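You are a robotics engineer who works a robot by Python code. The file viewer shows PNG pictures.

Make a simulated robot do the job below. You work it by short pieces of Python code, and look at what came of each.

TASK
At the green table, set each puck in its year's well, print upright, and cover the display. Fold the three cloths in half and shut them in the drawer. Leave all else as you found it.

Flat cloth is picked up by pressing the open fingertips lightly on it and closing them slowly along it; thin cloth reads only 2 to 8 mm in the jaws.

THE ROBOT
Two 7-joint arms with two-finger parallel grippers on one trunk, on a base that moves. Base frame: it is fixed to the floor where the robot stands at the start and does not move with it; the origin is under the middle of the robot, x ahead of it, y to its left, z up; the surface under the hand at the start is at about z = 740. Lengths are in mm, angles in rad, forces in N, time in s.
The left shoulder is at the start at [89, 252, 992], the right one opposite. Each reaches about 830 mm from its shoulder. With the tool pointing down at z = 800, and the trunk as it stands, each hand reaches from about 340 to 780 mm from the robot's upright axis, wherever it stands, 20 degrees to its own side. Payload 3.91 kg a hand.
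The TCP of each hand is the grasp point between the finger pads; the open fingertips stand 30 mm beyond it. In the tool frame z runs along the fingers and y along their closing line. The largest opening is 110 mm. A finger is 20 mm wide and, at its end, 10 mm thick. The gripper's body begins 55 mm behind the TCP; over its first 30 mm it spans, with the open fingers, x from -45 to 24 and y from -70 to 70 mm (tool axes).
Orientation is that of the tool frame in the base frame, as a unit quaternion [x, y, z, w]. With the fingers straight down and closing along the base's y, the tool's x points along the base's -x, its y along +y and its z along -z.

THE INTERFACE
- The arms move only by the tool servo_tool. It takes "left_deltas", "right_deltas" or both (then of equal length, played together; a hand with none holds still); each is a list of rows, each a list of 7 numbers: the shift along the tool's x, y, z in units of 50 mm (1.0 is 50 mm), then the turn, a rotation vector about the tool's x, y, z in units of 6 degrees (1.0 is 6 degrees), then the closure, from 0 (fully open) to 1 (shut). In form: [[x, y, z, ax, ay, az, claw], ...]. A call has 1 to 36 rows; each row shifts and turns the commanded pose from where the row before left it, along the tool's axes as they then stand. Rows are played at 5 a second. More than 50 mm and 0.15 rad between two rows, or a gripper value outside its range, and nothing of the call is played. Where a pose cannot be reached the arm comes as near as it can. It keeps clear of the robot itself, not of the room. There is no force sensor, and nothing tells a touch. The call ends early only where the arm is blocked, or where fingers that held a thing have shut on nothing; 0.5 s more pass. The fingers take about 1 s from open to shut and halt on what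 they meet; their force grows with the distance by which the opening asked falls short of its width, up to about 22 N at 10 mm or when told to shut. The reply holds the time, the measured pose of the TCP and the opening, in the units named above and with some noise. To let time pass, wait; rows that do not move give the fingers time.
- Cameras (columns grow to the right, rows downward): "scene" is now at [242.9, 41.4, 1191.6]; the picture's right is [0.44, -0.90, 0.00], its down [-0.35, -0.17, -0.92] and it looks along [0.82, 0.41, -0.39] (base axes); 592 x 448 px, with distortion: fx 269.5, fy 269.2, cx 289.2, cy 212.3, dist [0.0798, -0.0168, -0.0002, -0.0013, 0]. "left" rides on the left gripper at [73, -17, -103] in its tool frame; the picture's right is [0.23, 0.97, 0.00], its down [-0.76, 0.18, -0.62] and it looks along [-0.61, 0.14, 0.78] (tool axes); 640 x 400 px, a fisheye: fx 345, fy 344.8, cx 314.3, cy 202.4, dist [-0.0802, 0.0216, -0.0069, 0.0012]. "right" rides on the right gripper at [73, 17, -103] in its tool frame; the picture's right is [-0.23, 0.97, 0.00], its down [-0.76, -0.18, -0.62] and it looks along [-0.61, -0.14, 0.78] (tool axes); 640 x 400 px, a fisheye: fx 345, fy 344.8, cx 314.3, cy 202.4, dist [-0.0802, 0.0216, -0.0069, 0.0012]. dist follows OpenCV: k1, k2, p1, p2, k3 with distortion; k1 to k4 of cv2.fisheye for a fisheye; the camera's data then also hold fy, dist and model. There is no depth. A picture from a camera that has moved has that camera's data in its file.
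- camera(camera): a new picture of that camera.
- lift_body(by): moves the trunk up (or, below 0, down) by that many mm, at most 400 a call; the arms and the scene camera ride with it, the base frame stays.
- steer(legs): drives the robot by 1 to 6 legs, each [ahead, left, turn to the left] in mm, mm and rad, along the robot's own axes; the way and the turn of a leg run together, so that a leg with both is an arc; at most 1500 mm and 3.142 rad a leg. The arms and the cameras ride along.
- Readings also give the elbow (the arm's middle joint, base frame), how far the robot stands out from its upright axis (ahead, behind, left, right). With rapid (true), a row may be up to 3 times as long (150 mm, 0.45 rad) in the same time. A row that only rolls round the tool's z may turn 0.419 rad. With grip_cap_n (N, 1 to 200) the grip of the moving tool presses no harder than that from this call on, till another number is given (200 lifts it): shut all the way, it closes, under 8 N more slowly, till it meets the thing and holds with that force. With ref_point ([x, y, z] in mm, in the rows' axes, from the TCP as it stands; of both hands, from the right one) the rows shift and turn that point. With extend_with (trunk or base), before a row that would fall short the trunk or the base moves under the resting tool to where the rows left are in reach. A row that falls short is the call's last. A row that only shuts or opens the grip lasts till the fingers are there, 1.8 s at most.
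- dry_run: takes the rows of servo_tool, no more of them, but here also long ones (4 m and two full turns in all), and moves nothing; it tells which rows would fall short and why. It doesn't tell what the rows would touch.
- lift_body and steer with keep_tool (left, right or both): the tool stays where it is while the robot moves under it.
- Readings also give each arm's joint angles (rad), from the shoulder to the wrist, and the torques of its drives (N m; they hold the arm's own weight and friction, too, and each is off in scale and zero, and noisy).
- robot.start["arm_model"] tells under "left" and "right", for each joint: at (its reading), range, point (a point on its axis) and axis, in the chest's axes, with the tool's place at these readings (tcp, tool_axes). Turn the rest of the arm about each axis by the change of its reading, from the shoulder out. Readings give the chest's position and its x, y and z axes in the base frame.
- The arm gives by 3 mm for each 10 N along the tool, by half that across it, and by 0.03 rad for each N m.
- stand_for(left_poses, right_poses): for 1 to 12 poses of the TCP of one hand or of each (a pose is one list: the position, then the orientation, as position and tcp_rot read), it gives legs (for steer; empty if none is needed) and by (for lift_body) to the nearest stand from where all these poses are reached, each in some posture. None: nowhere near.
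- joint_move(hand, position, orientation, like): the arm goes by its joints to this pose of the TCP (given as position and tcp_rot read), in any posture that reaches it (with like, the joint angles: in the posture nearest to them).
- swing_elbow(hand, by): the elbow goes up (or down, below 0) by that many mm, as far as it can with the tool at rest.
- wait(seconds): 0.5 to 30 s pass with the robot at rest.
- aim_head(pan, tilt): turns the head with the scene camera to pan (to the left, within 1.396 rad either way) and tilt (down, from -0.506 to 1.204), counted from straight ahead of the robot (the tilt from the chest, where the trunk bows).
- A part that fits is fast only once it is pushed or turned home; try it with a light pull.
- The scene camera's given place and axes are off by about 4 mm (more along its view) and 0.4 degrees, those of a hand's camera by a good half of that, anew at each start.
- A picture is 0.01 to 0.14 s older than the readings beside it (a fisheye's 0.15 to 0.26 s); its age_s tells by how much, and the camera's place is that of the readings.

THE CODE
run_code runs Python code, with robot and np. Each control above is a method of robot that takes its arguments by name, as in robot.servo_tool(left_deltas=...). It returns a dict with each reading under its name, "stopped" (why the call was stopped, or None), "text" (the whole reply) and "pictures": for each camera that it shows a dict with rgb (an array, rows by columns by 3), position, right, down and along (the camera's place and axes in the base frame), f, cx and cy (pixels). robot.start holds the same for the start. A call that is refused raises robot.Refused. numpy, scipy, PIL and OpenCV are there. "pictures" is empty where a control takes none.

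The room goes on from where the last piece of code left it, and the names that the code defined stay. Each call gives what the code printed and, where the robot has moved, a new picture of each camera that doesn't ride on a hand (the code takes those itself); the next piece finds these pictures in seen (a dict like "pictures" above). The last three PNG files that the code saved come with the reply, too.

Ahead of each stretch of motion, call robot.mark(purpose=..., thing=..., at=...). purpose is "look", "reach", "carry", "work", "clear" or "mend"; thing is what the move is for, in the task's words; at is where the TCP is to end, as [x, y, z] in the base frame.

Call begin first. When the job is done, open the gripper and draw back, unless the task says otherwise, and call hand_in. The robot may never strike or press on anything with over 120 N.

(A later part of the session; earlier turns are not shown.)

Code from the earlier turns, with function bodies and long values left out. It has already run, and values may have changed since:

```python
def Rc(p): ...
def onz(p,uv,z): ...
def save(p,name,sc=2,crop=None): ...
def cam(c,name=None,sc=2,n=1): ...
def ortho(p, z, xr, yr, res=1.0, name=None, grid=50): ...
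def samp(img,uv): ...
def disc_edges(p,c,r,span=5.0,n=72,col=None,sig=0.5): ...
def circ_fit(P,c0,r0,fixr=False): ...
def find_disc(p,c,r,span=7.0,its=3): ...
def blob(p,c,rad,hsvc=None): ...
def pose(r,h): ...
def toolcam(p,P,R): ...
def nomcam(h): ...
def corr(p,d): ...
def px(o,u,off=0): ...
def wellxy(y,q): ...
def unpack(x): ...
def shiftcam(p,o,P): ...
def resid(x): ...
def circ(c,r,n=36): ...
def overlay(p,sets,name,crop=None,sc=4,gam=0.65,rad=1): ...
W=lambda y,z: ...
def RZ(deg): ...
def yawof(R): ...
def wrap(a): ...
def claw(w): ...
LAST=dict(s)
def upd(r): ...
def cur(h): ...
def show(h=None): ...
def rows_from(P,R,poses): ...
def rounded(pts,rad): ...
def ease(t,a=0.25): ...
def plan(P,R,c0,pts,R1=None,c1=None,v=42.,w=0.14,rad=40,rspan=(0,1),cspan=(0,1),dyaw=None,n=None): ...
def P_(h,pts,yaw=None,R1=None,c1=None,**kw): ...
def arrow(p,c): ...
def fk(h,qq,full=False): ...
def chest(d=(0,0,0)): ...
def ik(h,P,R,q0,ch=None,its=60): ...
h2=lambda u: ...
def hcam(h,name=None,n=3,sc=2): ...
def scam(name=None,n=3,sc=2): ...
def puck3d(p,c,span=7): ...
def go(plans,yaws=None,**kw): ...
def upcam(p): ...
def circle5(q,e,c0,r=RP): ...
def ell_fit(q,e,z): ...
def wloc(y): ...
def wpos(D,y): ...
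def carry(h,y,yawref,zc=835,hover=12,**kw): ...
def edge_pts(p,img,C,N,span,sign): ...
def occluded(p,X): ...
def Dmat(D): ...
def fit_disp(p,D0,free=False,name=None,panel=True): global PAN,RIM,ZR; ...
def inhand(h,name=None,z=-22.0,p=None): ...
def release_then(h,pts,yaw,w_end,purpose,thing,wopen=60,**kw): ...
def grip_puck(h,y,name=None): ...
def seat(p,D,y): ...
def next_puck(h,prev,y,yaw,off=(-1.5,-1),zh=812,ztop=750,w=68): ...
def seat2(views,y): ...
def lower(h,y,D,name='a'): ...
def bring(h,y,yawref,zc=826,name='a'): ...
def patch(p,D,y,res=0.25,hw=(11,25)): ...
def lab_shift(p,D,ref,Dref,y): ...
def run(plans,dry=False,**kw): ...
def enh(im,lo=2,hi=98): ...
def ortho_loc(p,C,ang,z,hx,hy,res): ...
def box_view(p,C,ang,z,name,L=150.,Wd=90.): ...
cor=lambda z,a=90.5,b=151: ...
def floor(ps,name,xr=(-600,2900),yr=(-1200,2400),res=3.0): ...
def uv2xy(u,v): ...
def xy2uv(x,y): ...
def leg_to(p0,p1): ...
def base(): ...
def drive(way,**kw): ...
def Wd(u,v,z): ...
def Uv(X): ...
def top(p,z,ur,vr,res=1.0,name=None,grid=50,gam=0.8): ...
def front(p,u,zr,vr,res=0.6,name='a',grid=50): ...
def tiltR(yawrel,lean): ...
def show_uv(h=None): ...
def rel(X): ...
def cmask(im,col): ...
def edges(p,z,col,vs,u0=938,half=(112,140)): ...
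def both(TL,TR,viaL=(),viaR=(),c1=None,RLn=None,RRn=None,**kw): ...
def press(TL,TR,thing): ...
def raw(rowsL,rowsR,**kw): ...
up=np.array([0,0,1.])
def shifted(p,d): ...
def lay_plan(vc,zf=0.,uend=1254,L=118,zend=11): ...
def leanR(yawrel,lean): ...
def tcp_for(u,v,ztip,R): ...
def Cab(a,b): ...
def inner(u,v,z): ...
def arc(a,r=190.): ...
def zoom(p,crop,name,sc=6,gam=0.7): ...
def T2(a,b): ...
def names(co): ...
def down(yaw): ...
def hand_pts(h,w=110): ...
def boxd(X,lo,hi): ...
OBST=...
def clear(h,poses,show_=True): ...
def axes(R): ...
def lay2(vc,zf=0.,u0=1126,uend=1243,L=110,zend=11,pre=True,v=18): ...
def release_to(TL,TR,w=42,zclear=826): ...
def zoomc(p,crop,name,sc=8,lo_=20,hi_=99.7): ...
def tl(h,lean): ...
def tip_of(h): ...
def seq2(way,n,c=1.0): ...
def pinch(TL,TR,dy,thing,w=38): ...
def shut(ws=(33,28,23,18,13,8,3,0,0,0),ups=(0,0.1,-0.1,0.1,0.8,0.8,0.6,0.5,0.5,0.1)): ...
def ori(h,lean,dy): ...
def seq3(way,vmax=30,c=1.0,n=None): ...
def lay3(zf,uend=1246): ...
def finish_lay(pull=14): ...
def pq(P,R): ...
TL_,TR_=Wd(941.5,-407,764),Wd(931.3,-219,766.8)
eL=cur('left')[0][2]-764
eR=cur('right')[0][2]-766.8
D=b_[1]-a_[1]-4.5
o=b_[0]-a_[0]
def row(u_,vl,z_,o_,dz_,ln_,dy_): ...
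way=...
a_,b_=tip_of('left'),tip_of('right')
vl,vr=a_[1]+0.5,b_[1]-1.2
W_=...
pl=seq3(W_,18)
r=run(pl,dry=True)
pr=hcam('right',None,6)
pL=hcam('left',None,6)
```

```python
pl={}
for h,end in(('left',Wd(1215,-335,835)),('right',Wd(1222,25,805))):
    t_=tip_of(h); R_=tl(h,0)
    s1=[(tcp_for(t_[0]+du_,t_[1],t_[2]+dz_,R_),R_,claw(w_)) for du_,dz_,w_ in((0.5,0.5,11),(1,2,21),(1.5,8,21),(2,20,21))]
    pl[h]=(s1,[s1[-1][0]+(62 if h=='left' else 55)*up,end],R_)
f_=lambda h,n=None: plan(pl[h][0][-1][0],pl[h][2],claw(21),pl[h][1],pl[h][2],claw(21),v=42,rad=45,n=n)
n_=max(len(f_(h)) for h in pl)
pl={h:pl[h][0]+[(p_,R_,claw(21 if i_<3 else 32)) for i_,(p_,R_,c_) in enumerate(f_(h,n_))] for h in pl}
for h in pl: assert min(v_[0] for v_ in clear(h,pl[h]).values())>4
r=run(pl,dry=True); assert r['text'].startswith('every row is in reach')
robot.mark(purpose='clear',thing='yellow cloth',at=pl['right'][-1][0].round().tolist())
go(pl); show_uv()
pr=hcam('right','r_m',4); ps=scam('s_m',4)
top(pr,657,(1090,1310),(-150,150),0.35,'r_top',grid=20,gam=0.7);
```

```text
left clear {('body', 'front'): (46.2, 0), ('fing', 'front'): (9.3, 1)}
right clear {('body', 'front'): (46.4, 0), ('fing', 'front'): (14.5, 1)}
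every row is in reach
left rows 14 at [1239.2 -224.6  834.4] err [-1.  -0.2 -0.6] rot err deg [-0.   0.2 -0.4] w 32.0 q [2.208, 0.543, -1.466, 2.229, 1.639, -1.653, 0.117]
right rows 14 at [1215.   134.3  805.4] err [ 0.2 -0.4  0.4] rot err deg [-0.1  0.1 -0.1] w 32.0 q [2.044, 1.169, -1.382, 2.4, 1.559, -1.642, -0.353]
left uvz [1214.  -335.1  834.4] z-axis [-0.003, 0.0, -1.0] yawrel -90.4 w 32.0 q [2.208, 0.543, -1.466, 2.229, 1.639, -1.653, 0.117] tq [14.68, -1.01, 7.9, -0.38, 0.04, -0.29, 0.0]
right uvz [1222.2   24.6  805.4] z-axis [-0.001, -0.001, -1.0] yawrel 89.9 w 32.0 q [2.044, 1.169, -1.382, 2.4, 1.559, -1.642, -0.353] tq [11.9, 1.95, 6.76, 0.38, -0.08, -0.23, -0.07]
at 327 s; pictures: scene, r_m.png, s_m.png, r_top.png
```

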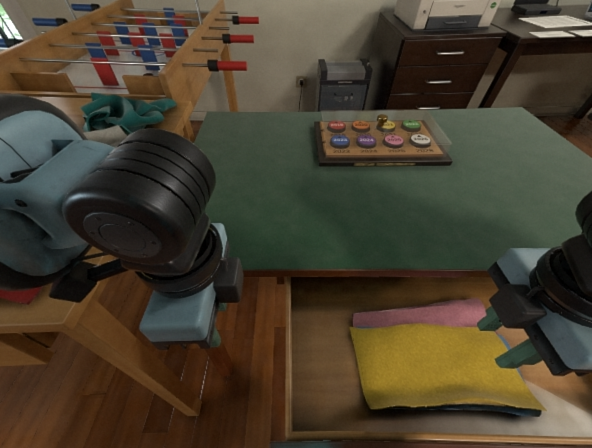

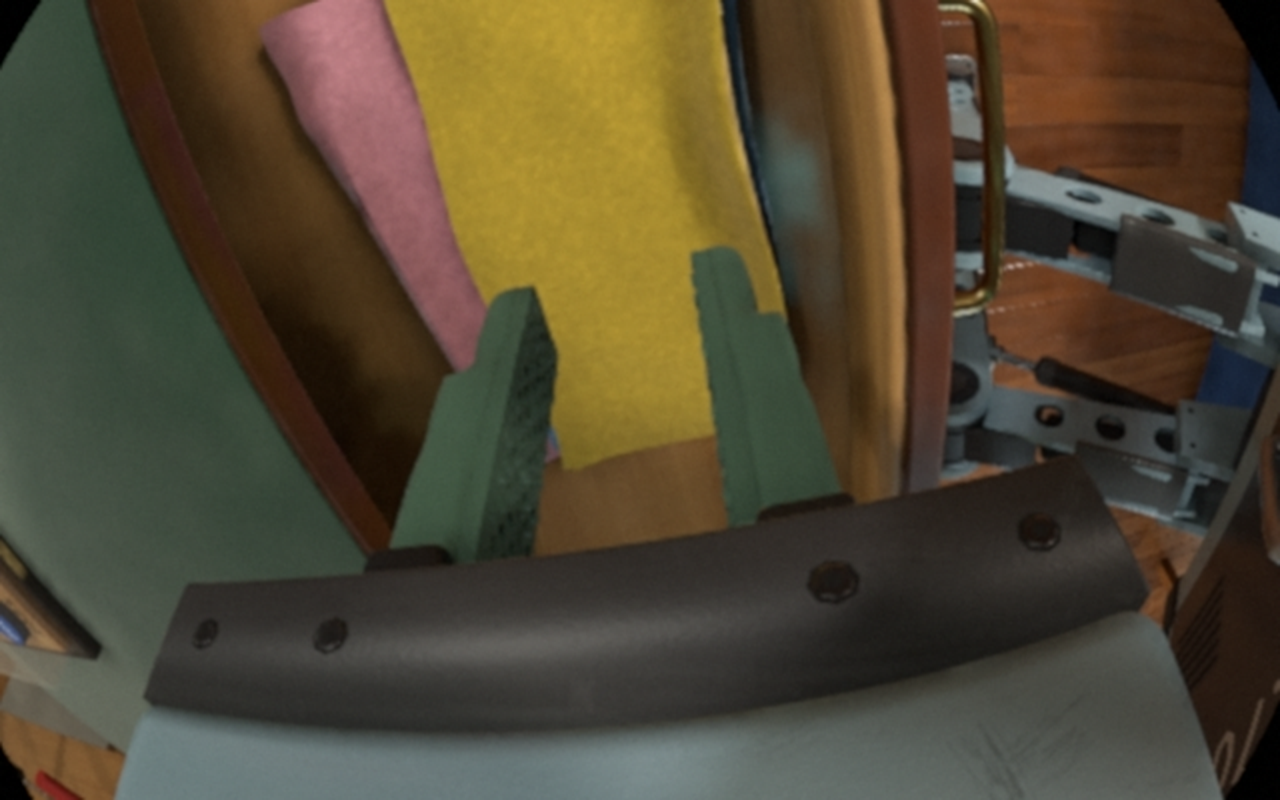

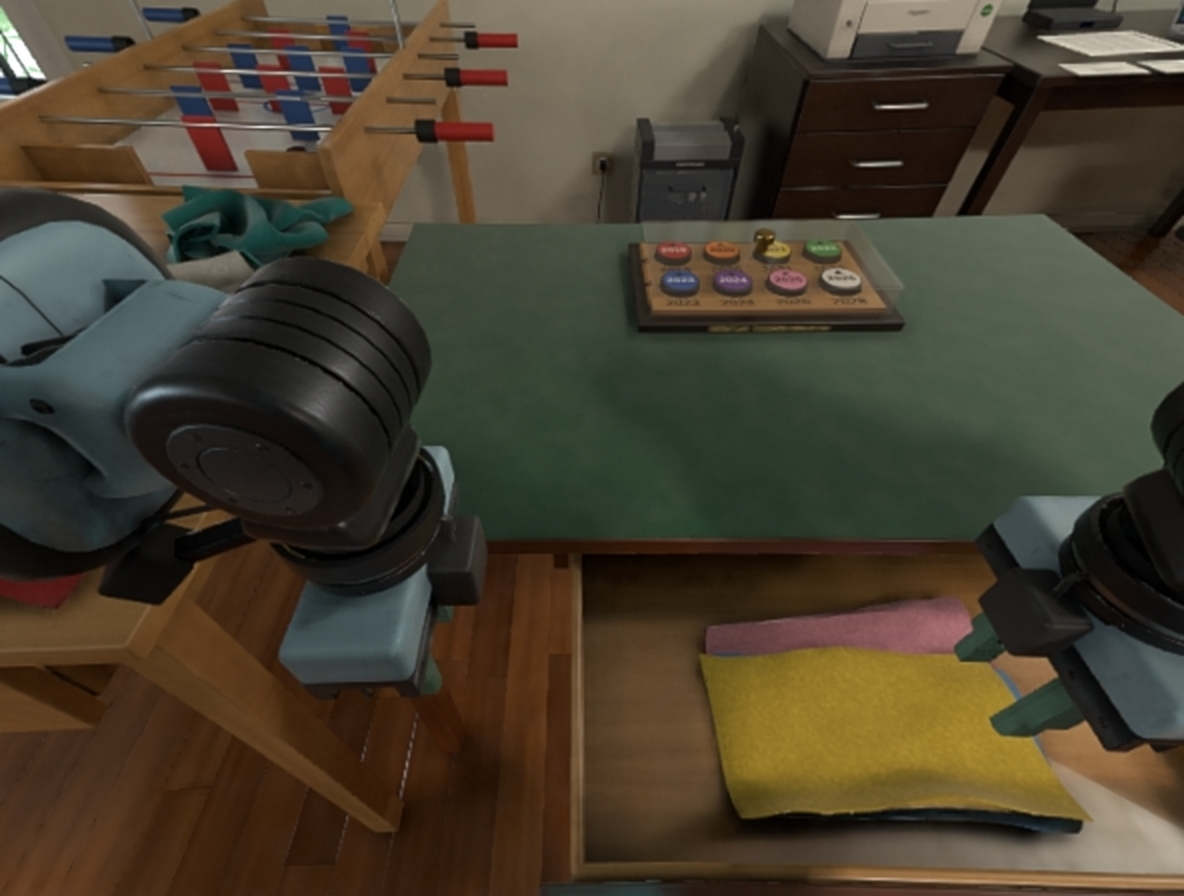

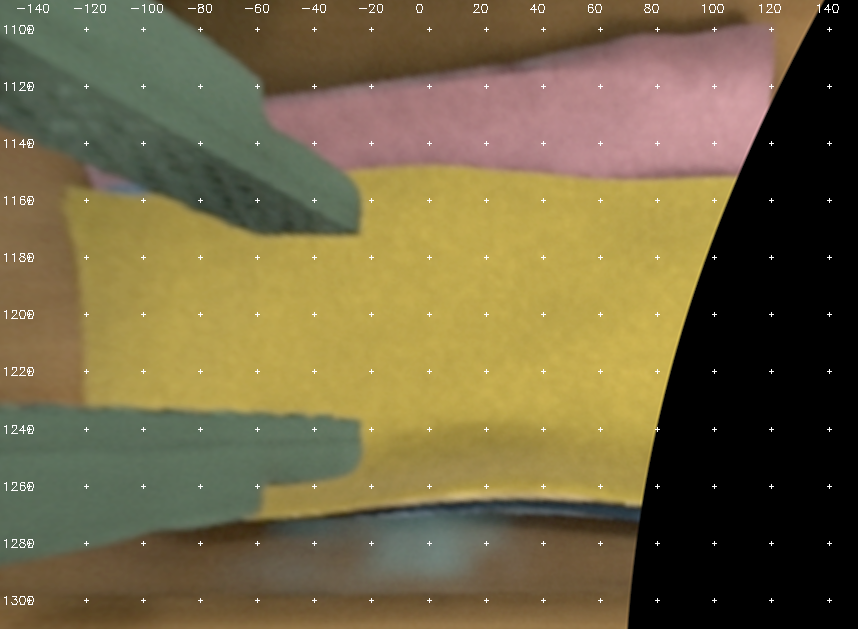

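```python
for z_ in (660,675,690,705):
    print(z_,'scene',[Uv(onz(ps,h2(b_) if False else ((b_[0]-.5)/2,(b_[1]-.5)/2),z_)[0])[:2].tolist() for b_ in((840,810),(900,808),(960,808))],'right',[Uv(onz(pr,((b_[0]-.5)/2,(b_[1]-.5)/2),z_)[0])[:2].tolist() for b_ in((765,230),(742,140),(728,60))])
for z_ in (668,672,676):
    print(z_,'bar',[Uv(onz(pr,((b_[0]-.5)/2,(b_[1]-.5)/2),z_)[0]).round(1).tolist() for b_ in((987,50),(993,150),(992,270))])
print('front top',[Uv(onz(pr,((b_[0]-.5)/2,(b_[1]-.5)/2),715)[0]).round(1).tolist() for b_ in((940,20),(953,200),(946,440))])
PH=pr
```

```text
660 scene [[1271.7010253367216, -46.98914346213799], [1269.6219392819983, -2.9009913963182417], [1268.5903156099203, 40.39835876216291]] right [[1267.347358914874, -18.57200713114499], [1264.3095687068728, 19.876477546443432], [1264.8456817613828, 51.47866574939637]]
675 scene [[1274.247594428685, -52.85069942010599], [1272.2314288796406, -10.096810943865346], [1271.23102579267, 31.892147563755817]] right [[1265.6488627722322, -11.348479705528952], [1262.7995194251182, 24.714884293131067], [1263.302375139494, 54.35665628685465]]
690 scene [[1276.7941635206482, -58.71225537807407], [1274.8409184772827, -17.29263049141245], [1273.8717359754196, 23.38593636534877]] right [[1263.9503666295905, -4.1249522799129155], [1261.2894701433636, 29.553291039818703], [1261.7590685176056, 57.23464682431297]]
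705 scene [[1279.340732612612, -64.57381133604213], [1277.4504080749248, -24.488450038959556], [1276.512446158169, 14.879725166941649]] right [[1262.251870486949, 3.098575145703163], [1259.7794208616085, 34.39169778650637], [1260.2157618957167, 60.11263736177124]]
668 bar [[1364.0, 48.8, 668.0], [1364.4, 7.1, 668.0], [1364.8, -48.0, 668.0]]
672 bar [[1361.9, 49.7, 672.0], [1362.3, 8.7, 672.0], [1362.7, -45.5, 672.0]]
676 bar [[1359.8, 50.5, 676.0], [1360.1, 10.2, 676.0], [1360.6, -43.0, 676.0]]
front top [[1323.8, 68.5, 715.0], [1324.0, 9.2, 715.0], [1325.9, -94.4, 715.0]]
at 327 s; pictures: none, as the robot has not moved
```

```python
robot.mark(purpose='reach',thing='drawer',at=Wd(1366,0,686).round().tolist())
r=drive([(1750,-241,-180)]); show_uv()
pr=hcam('right','r_m',4); ps=scam('s_m',4)
top(pr,672,(1280,1420),(-100,100),0.25,'r_top',grid=20,gam=0.7);
```

```text
legs [[-153.5, -1.28, 0.0]] now u,v [1751.4 -246.2] heading to room -180.3 took 1.7 stopped None out [460.0, 320.0, 460.0, 610.0]
left uvz [1366.7 -334.7  835. ] z-axis [-0.003, 0.0, -1.0] yawrel -90.4 w 32.0 q [2.21, 0.543, -1.464, 2.229, 1.641, -1.655, 0.119] tq [14.48, 0.17, 8.03, 0.48, 0.14, -0.2, 0.01]
right uvz [1374.6   25.1  805.8] z-axis [-0.003, -0.003, -1.0] yawrel 89.9 w 32.0 q [2.044, 1.171, -1.382, 2.4, 1.56, -1.642, -0.354] tq [11.86, 1.45, 6.39, 0.37, -0.23, -0.16, -0.03]
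at 329 s; pictures: scene, r_m.png, s_m.png, r_top.png
```

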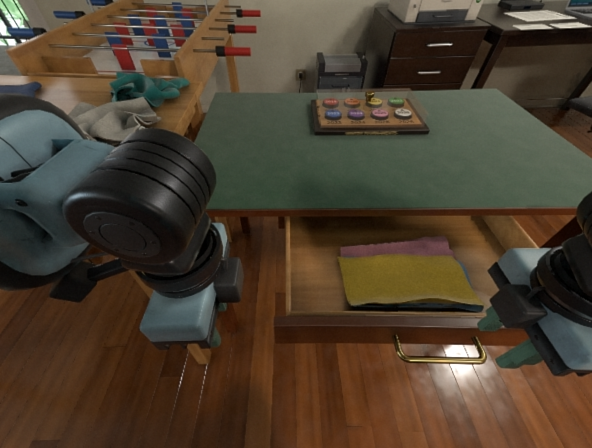

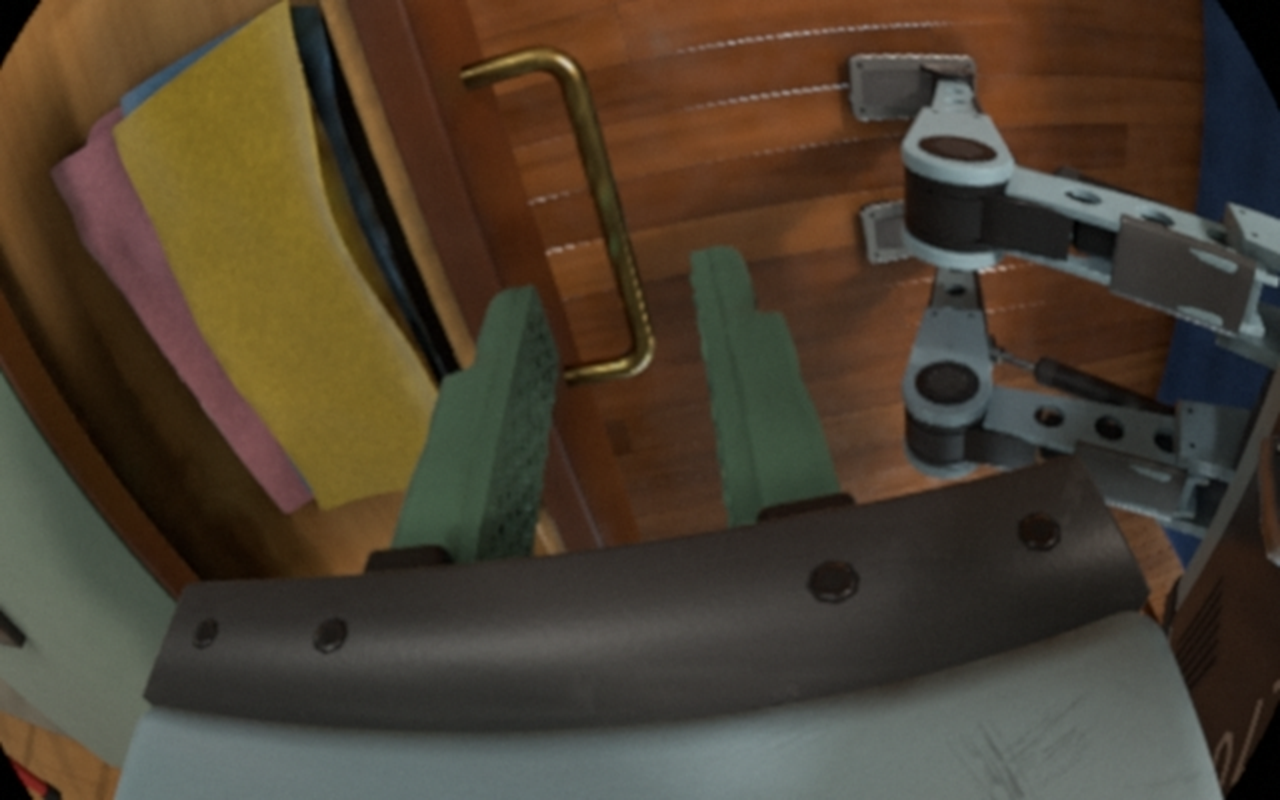

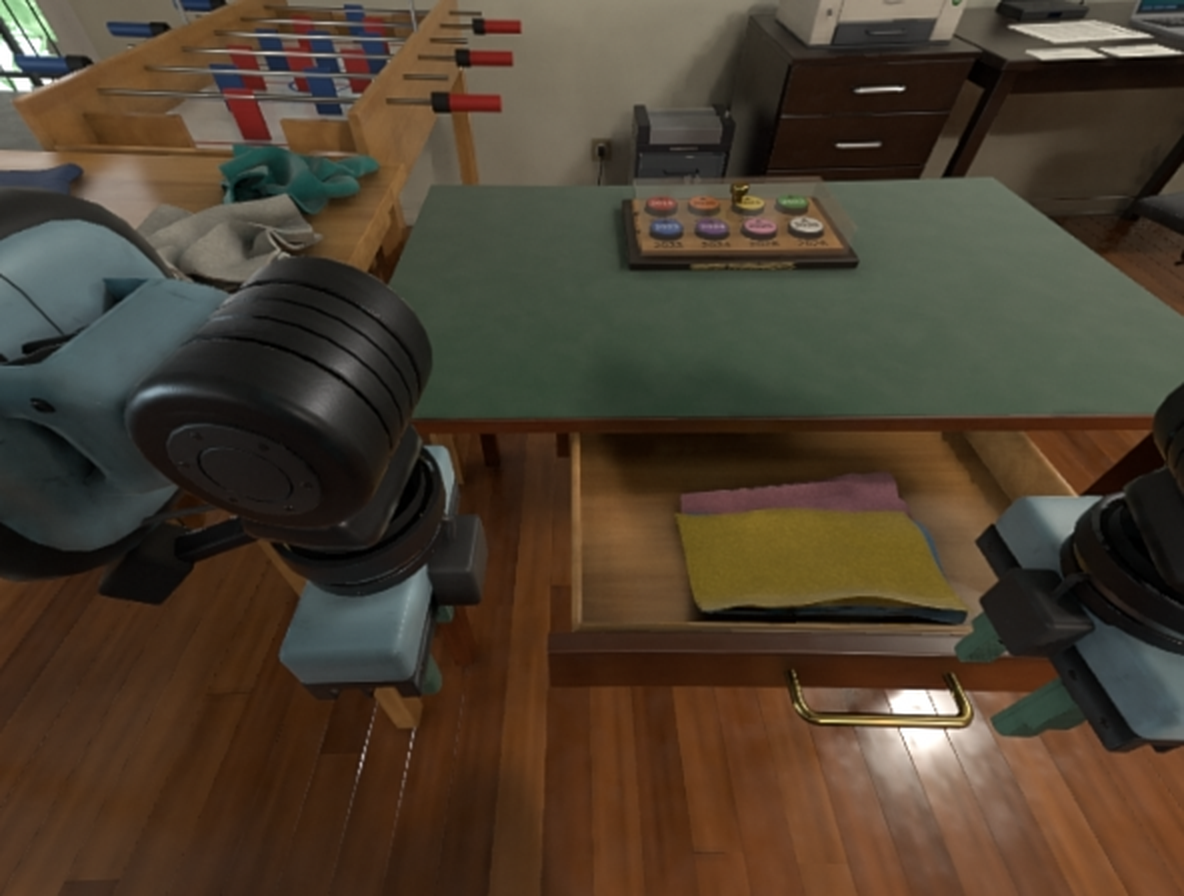

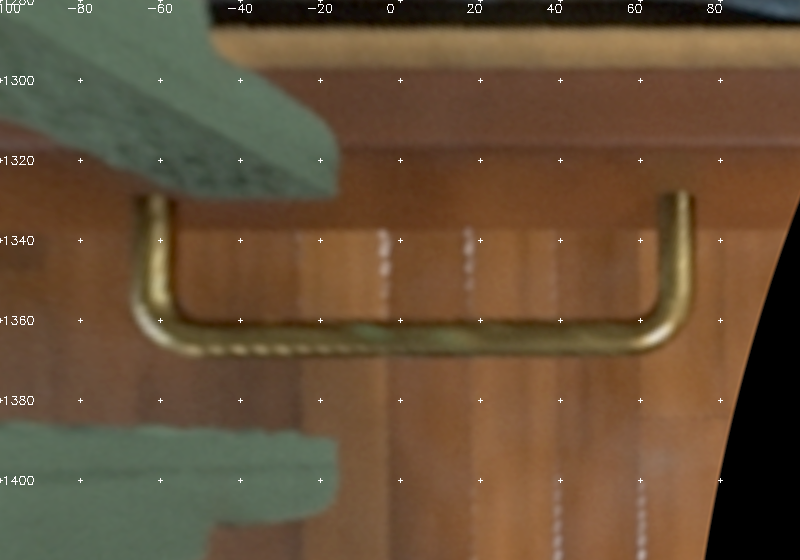

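```python
OBST['front']=((1296,-260,630),(1328,260,715))
def hp(u_,lean): R_=tl('right',lean); return (Wd(u_,4,670)-15*R_[:,2],R_)
for ln_ in (8,12,16):
    P1,R1_=hp(1364,ln_)
    ap=P_('right',[P1-55*R1_[:,2],P1],R1=R1_,v=26,rad=25,rspan=(0,0.55))
    ap=[(p_,R_,claw(29)) for p_,R_,c_ in ap]
    print(ln_,clear('right',ap,False)); run({'right':ap},dry=True)
```

```text
8 {('fing', 'front'): (5.3, 6), ('body', 'front'): (31.2, 6)}
every row is in reach
12 {('fing', 'front'): (7.5, 6), ('body', 'front'): (34.4, 6)}
every row is in reach
16 {('fing', 'front'): (7.2, 6), ('body', 'front'): (37.1, 6)}
right hand would fall short: row 3, 4 (row 3: joint 4 at its end (1 is at the shoulder); short by 11.0 mm and 0.035 rad; another posture of the arm reaches the last pose; with extend_with the robot looks for a place from which the rows are in reach)
at 329 s; pictures: scene
```

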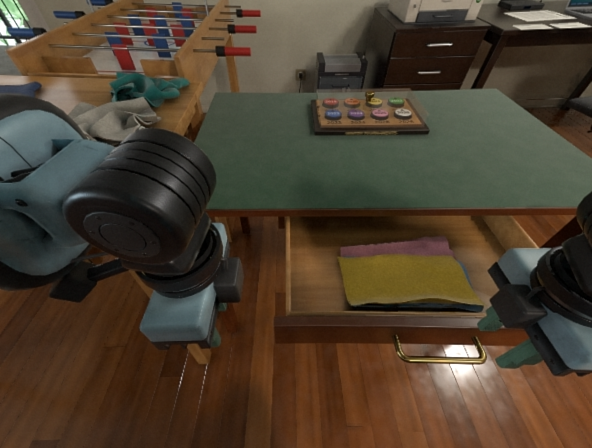

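```python
P1,R1_=hp(1364,10)
ap=[(p_,R_,claw(29)) for p_,R_,c_ in P_('right',[P1-55*R1_[:,2],P1],R1=R1_,v=24,rad=25,rspan=(0,0.6))]
ap.append((P1,R1_,1.0))
N_=16; push=[(*hp(1364-(1364-1130)*f_,10+12*f_),1.0) for f_ in ease(np.arange(1,N_+1)/N_)]
r=run({'right':ap+push},dry=True); assert r['text'].startswith('every row is in reach')
print({k:v_ for k,v_ in clear('right',push+[(*hp(1120,22),claw(10))],False).items() if k[1]=='table'})
robot.mark(purpose='reach',thing='drawer',at=P1.round().tolist())
r=go({'right':ap}); show_uv('right')
w_=LAST['right_gripper_width']
if not r['stopped'] and 5<w_<13:
    robot.mark(purpose='work',thing='drawer',at=push[-1][0].round().tolist())
    go({'right':push}); show_uv('right')
pr=hcam('right','r_m',4); ps=scam('s_m',4)
```

```text
every row is in reach
{('body', 'table'): (17.5, 16), ('fing', 'table'): (19.6, 16)}
right rows 8 at [1359.9  127.   684.3] err [-0.8  0.2 -0.5] rot err deg [0.2 0.1 0.6] w 9.8 q [1.782, 1.101, -1.58, 2.393, 0.984, -1.41, -0.246]
right uvz [1365.8    4.3  684.3] z-axis [-0.175, 0.001, -0.985] yawrel 90.6 w 9.8 q [1.782, 1.101, -1.58, 2.393, 0.984, -1.41, -0.246] tq [10.64, 3.71, 5.04, 3.68, 0.37, -0.17, 0.15]
right rows 16 at [1134.7  108.7  683.8] err [ 4.   2.6 -0.1] rot err deg [ 0.1 -0.8  0.2] w 10.1 q [1.873, 0.789, -1.504, 1.67, 1.019, -1.201, -0.611]
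right uvz [1139.9    6.3  683.8] z-axis [-0.362, -0.001, -0.932] yawrel 90.2 w 10.1 q [1.873, 0.789, -1.504, 1.67, 1.019, -1.201, -0.611] tq [19.9, 2.05, 9.97, 0.44, -1.38, 1.12, 0.49]
at 335 s; pictures: scene, r_m.png, s_m.png
```

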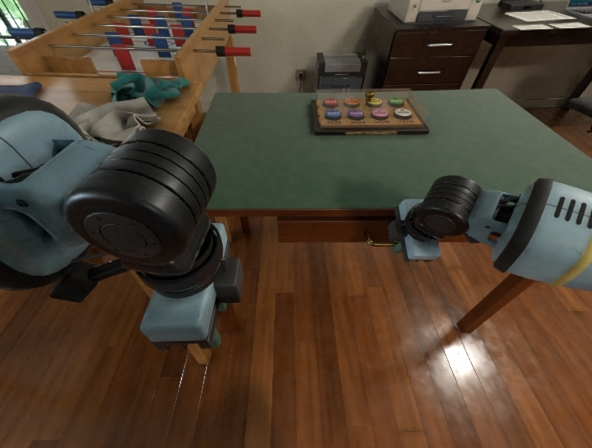

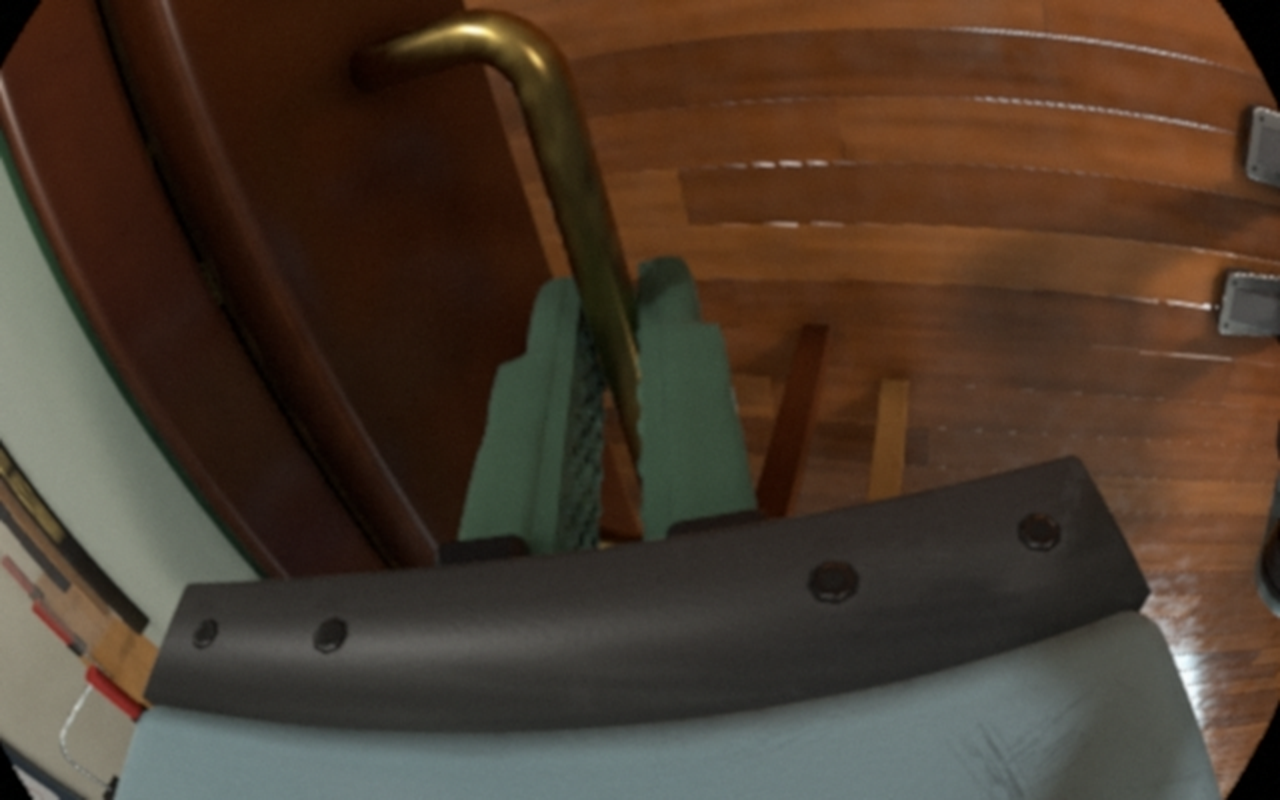

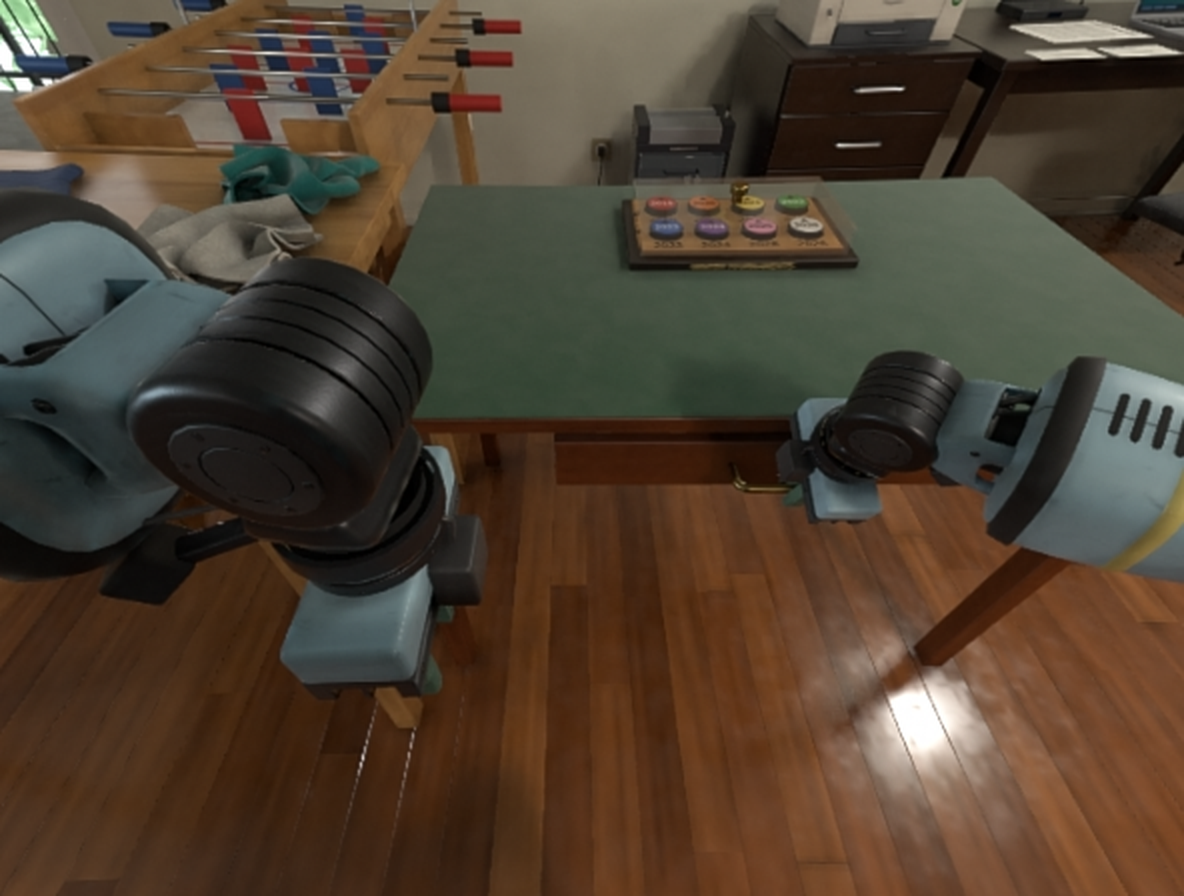

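```python
def nudge(ds):
    P,R=cur('right'); rows=[[*(R.T@Wd(-d_,0,0)/50),0,0,0,1.0] for d_ in ds]
    r=upd(robot.servo_tool(right_deltas=rows)); show_uv('right'); print('moved',(Uv(cur('right')[0])-Uv(P)).round(1),'asked',sum(ds),r['stopped'])
    return Uv(P)[0]-Uv(cur('right')[0])[0]
robot.mark(purpose='work',thing='drawer',at=hp(1123,22)[0].round().tolist())
m_=nudge([3,4,3,2,1])
pr=hcam('right','r_m',4); ps=scam(None,6); zoom(ps,(250,195,420,260),'z1',6,0.8)
```

```text
right uvz [1127.4    6.4  683.5] z-axis [-0.362, -0.001, -0.932] yawrel 90.2 w 10.1 q [1.876, 0.763, -1.497, 1.614, 1.031, -1.194, -0.642] tq [20.66, 1.04, 9.78, -0.2, -1.38, 1.2, 0.41]
moved [-12.4   0.1  -0.3] asked 13 None
at 336 s; pictures: scene, r_m.png, z1.png
```

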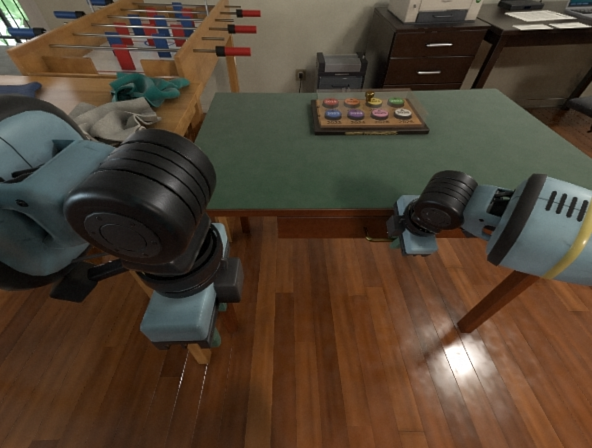

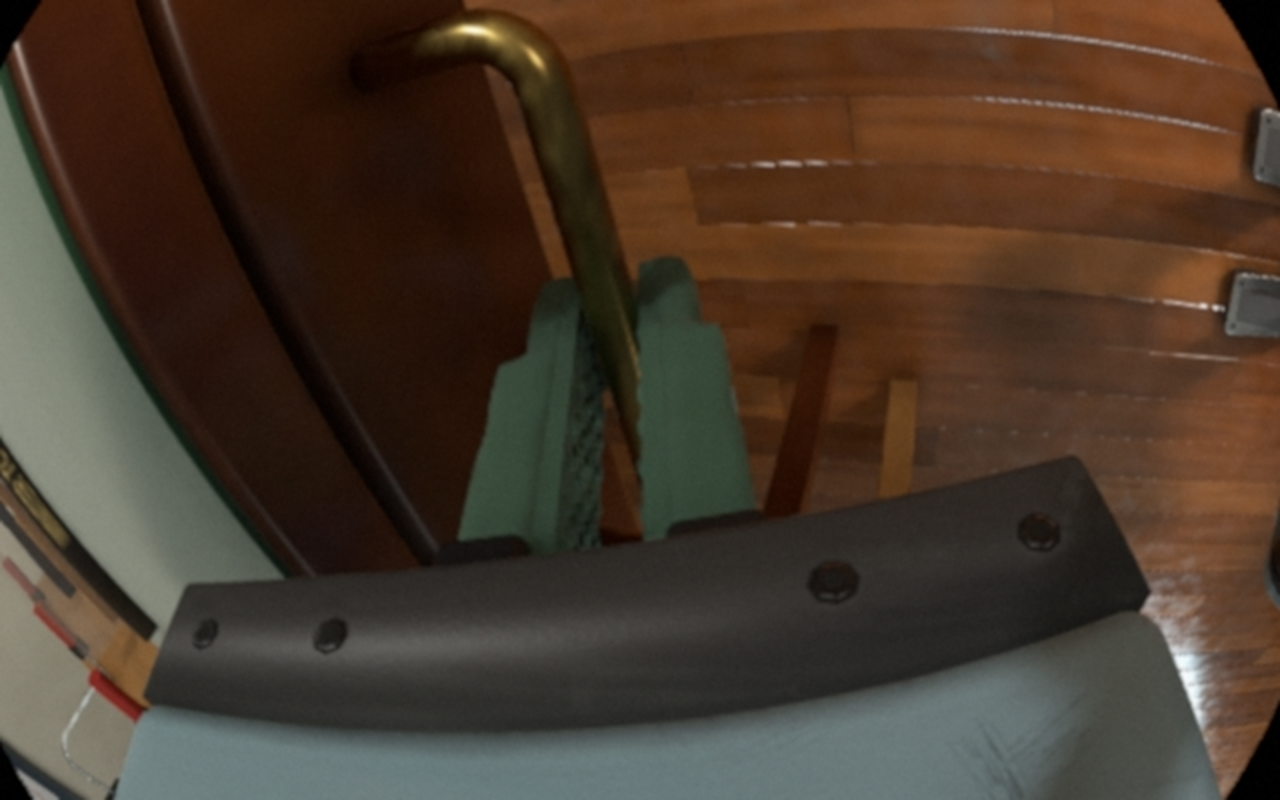

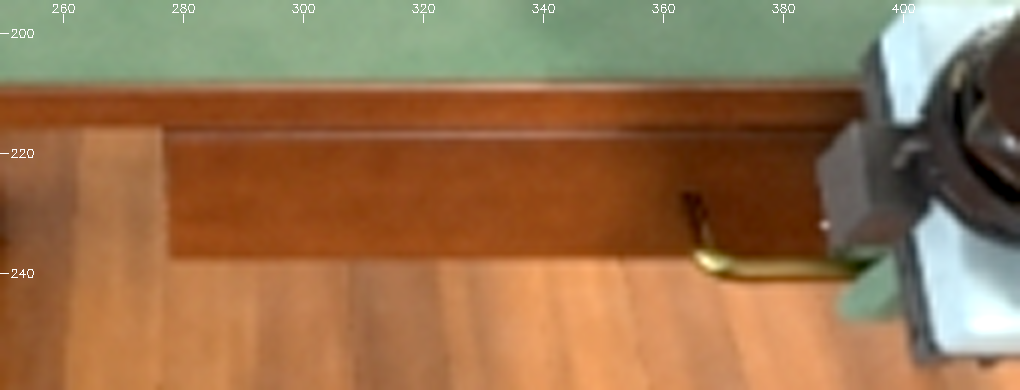

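```python
m_=nudge([2,1.5])
pr=hcam('right','r_m',4)
```

```text
right uvz [1126.2    6.3  684.1] z-axis [-0.359, -0.001, -0.933] yawrel 90.2 w 10.1 q [1.876, 0.757, -1.497, 1.604, 1.037, -1.196, -0.649] tq [22.14, 1.25, 10.59, -1.6, -1.98, 1.67, 0.35]
moved [-1.2 -0.1  0.6] asked 3.5 None
at 337 s; pictures: scene, r_m.png
```

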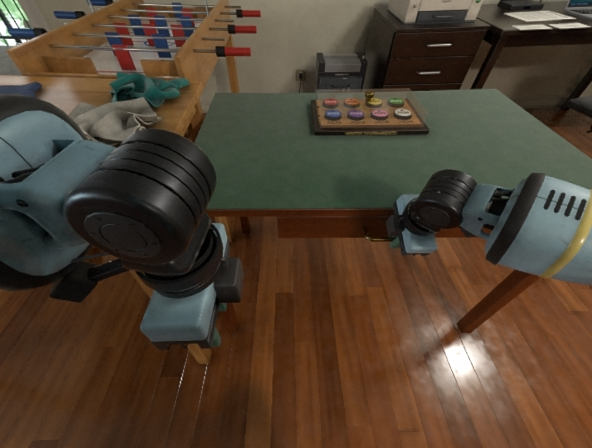

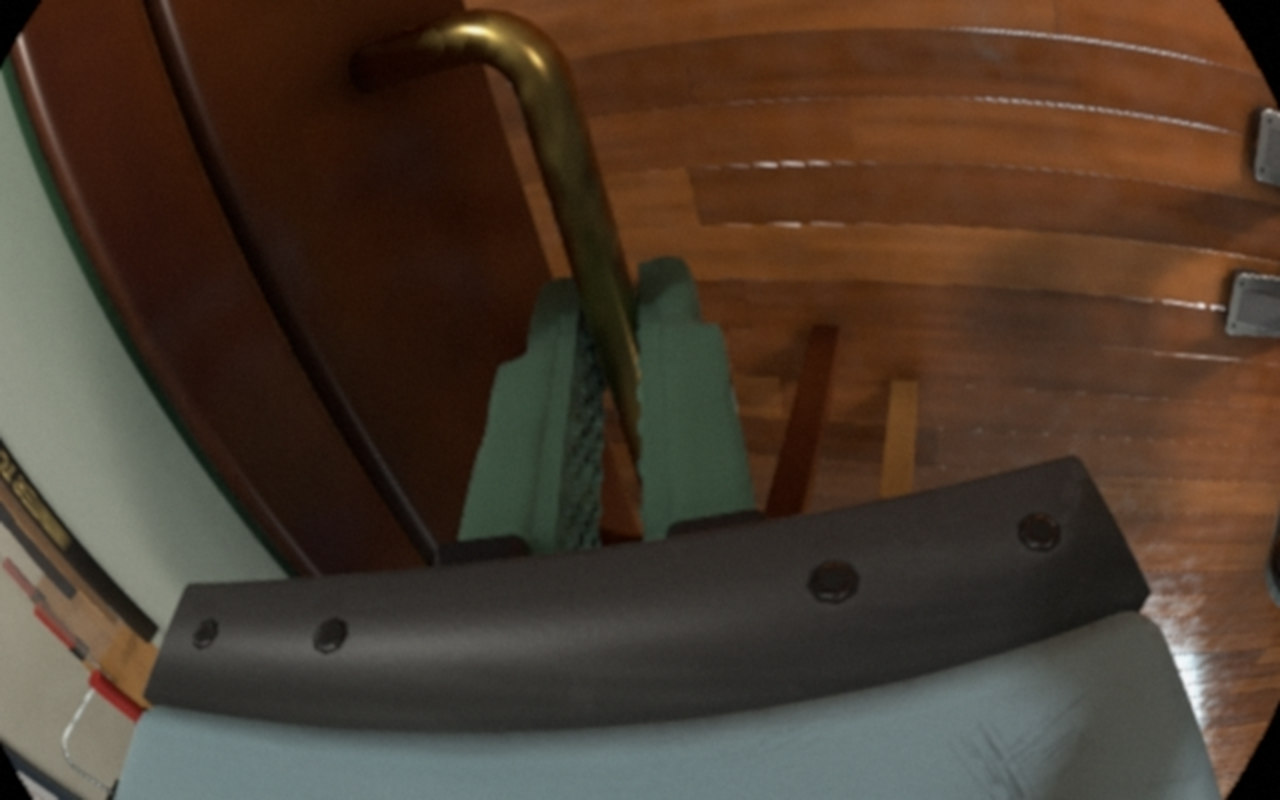

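```python
Pn,Rn=cur('right'); off=Wd(6.3,1.5,0); R22=tl('right',22)
s1=[(Pn+off*0.6,Rn,1.0),(Pn+off,Rn,claw(29))]
s1.append((Pn+off,Rn,claw(29)))
Pe=Wd(1320,25,830)
s2=plan(Pn+off,Rn,claw(29),[Pn+off-62*Rn[:,2],Pe+off],tl('right',8),claw(29),v=40,rad=30,rspan=(0.3,1))
s2=[(p_,R_,claw(29) if np.linalg.norm(p_-Pn)<70 else claw(90)) for p_,R_,c_ in s2]
OBST['front']=((1056,-260,630),(1086,260,715)); OBST['sideL']=OBST['sideR']=((900,-252,630),(1056,255,712))
print(clear('right',[(p_-off,R_,c_) for p_,R_,c_ in s1[1:]+s2],False))
r=run({'right':s1+s2},dry=True); assert r['text'].startswith('every row is in reach')
robot.mark(purpose='clear',thing='drawer',at=Pe.round().tolist())
go({'right':s1+s2}); show_uv()
pr=hcam('right','r_m',4); ps=scam('s_m',8); zoom(ps,(250,70,480,260),'z1',5,0.8)
```

```text
{('body', 'table'): (17.0, 0), ('body', 'front'): (40.8, 1), ('body', 'sideL'): (54.4, 0), ('body', 'sideR'): (54.4, 0), ('fing', 'table'): (3.7, 4), ('fing', 'front'): (5.1, 0), ('fing', 'sideL'): (35.1, 0), ('fing', 'sideR'): (35.1, 0)}
every row is in reach
right rows 12 at [1315.   142.8  826.4] err [-3.6 -2.8 -3.6] rot err deg [ 0.   0.8 -0.7] w 89.7 q [2.091, 1.122, -1.365, 2.313, 1.463, -1.625, -0.389]
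left uvz [1366.7 -334.7  834.5] z-axis [-0.003, 0.0, -1.0] yawrel -90.4 w 32.0 q [2.208, 0.543, -1.466, 2.229, 1.639, -1.655, 0.119] tq [14.97, -0.54, 7.62, 0.8, 0.09, -0.21, -0.07]
right uvz [1322.5   24.   826.4] z-axis [-0.154, 0.004, -0.988] yawrel 89.3 w 89.7 q [2.091, 1.122, -1.365, 2.313, 1.463, -1.625, -0.389] tq [12.68, 0.78, 7.11, -0.08, -0.2, -0.22, -0.05]
at 339 s; pictures: scene, r_m.png, s_m.png, z1.png
```

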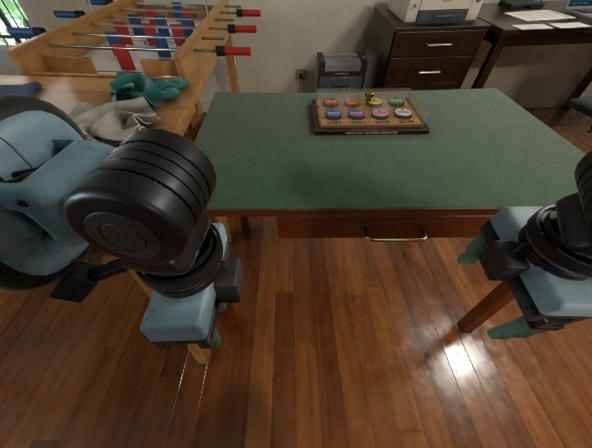

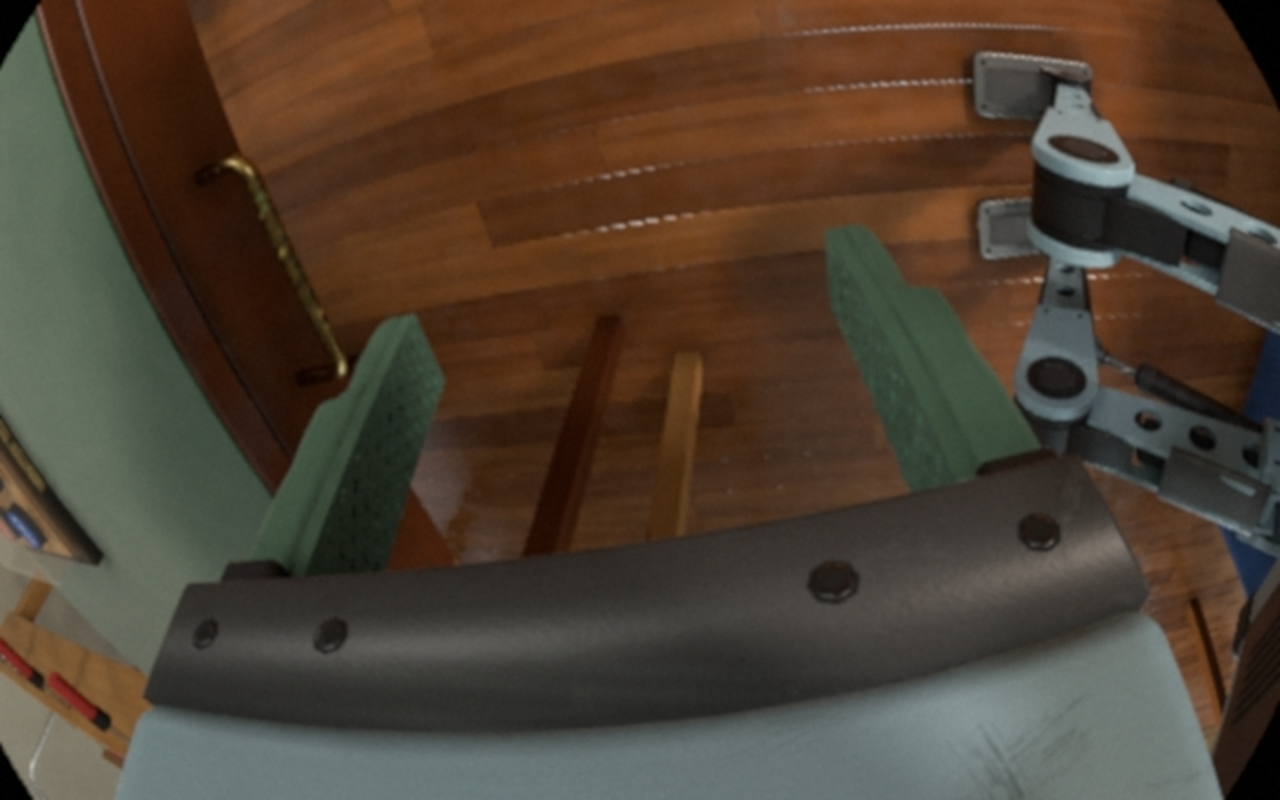

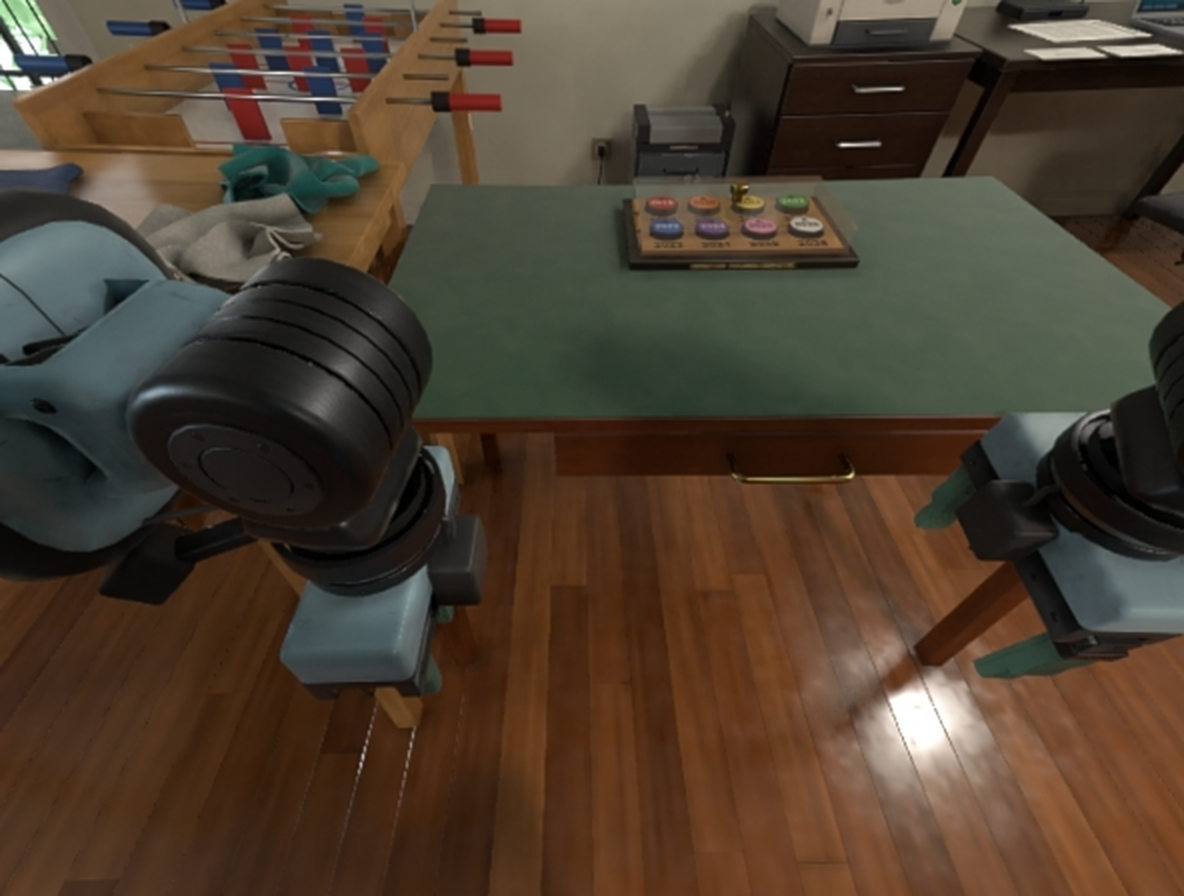

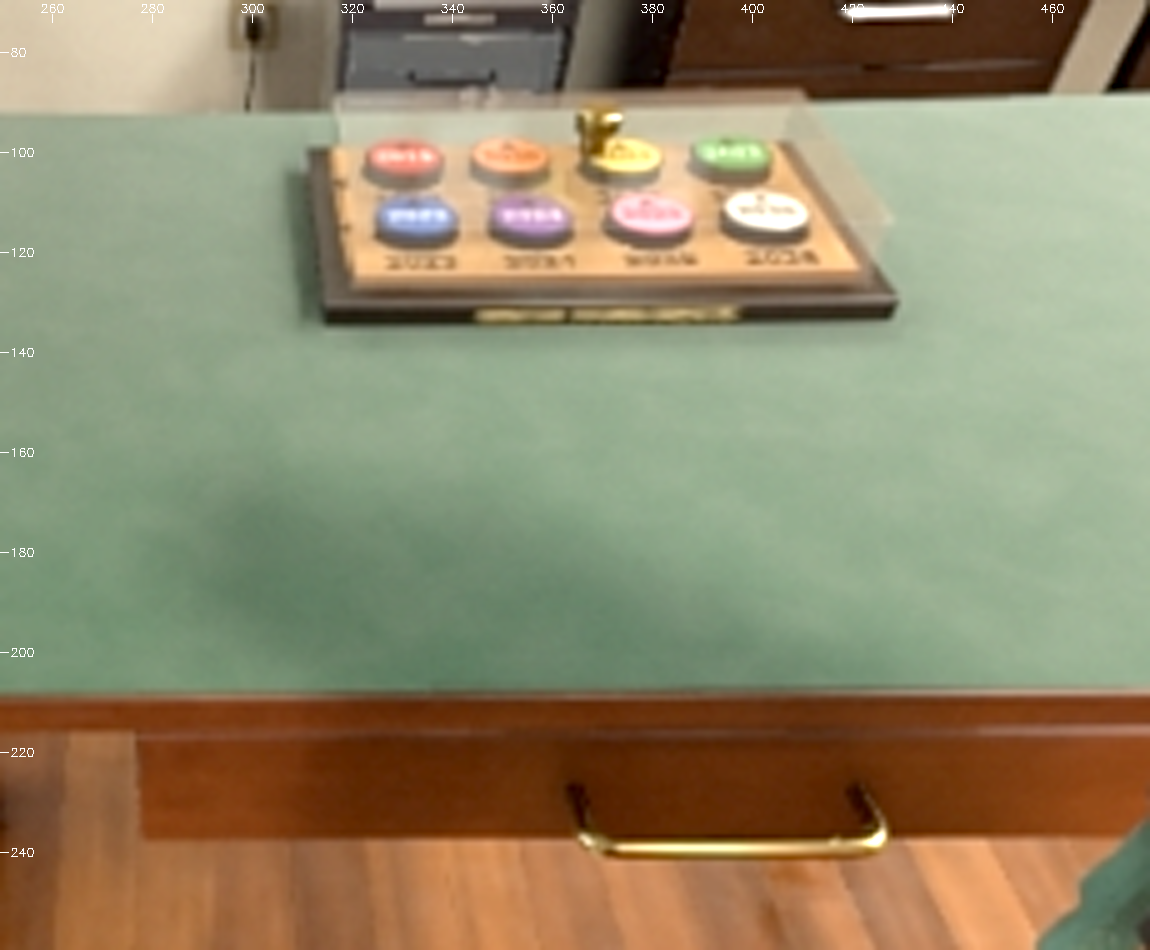

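Request:
hand_in()

```text
Handed in.
```

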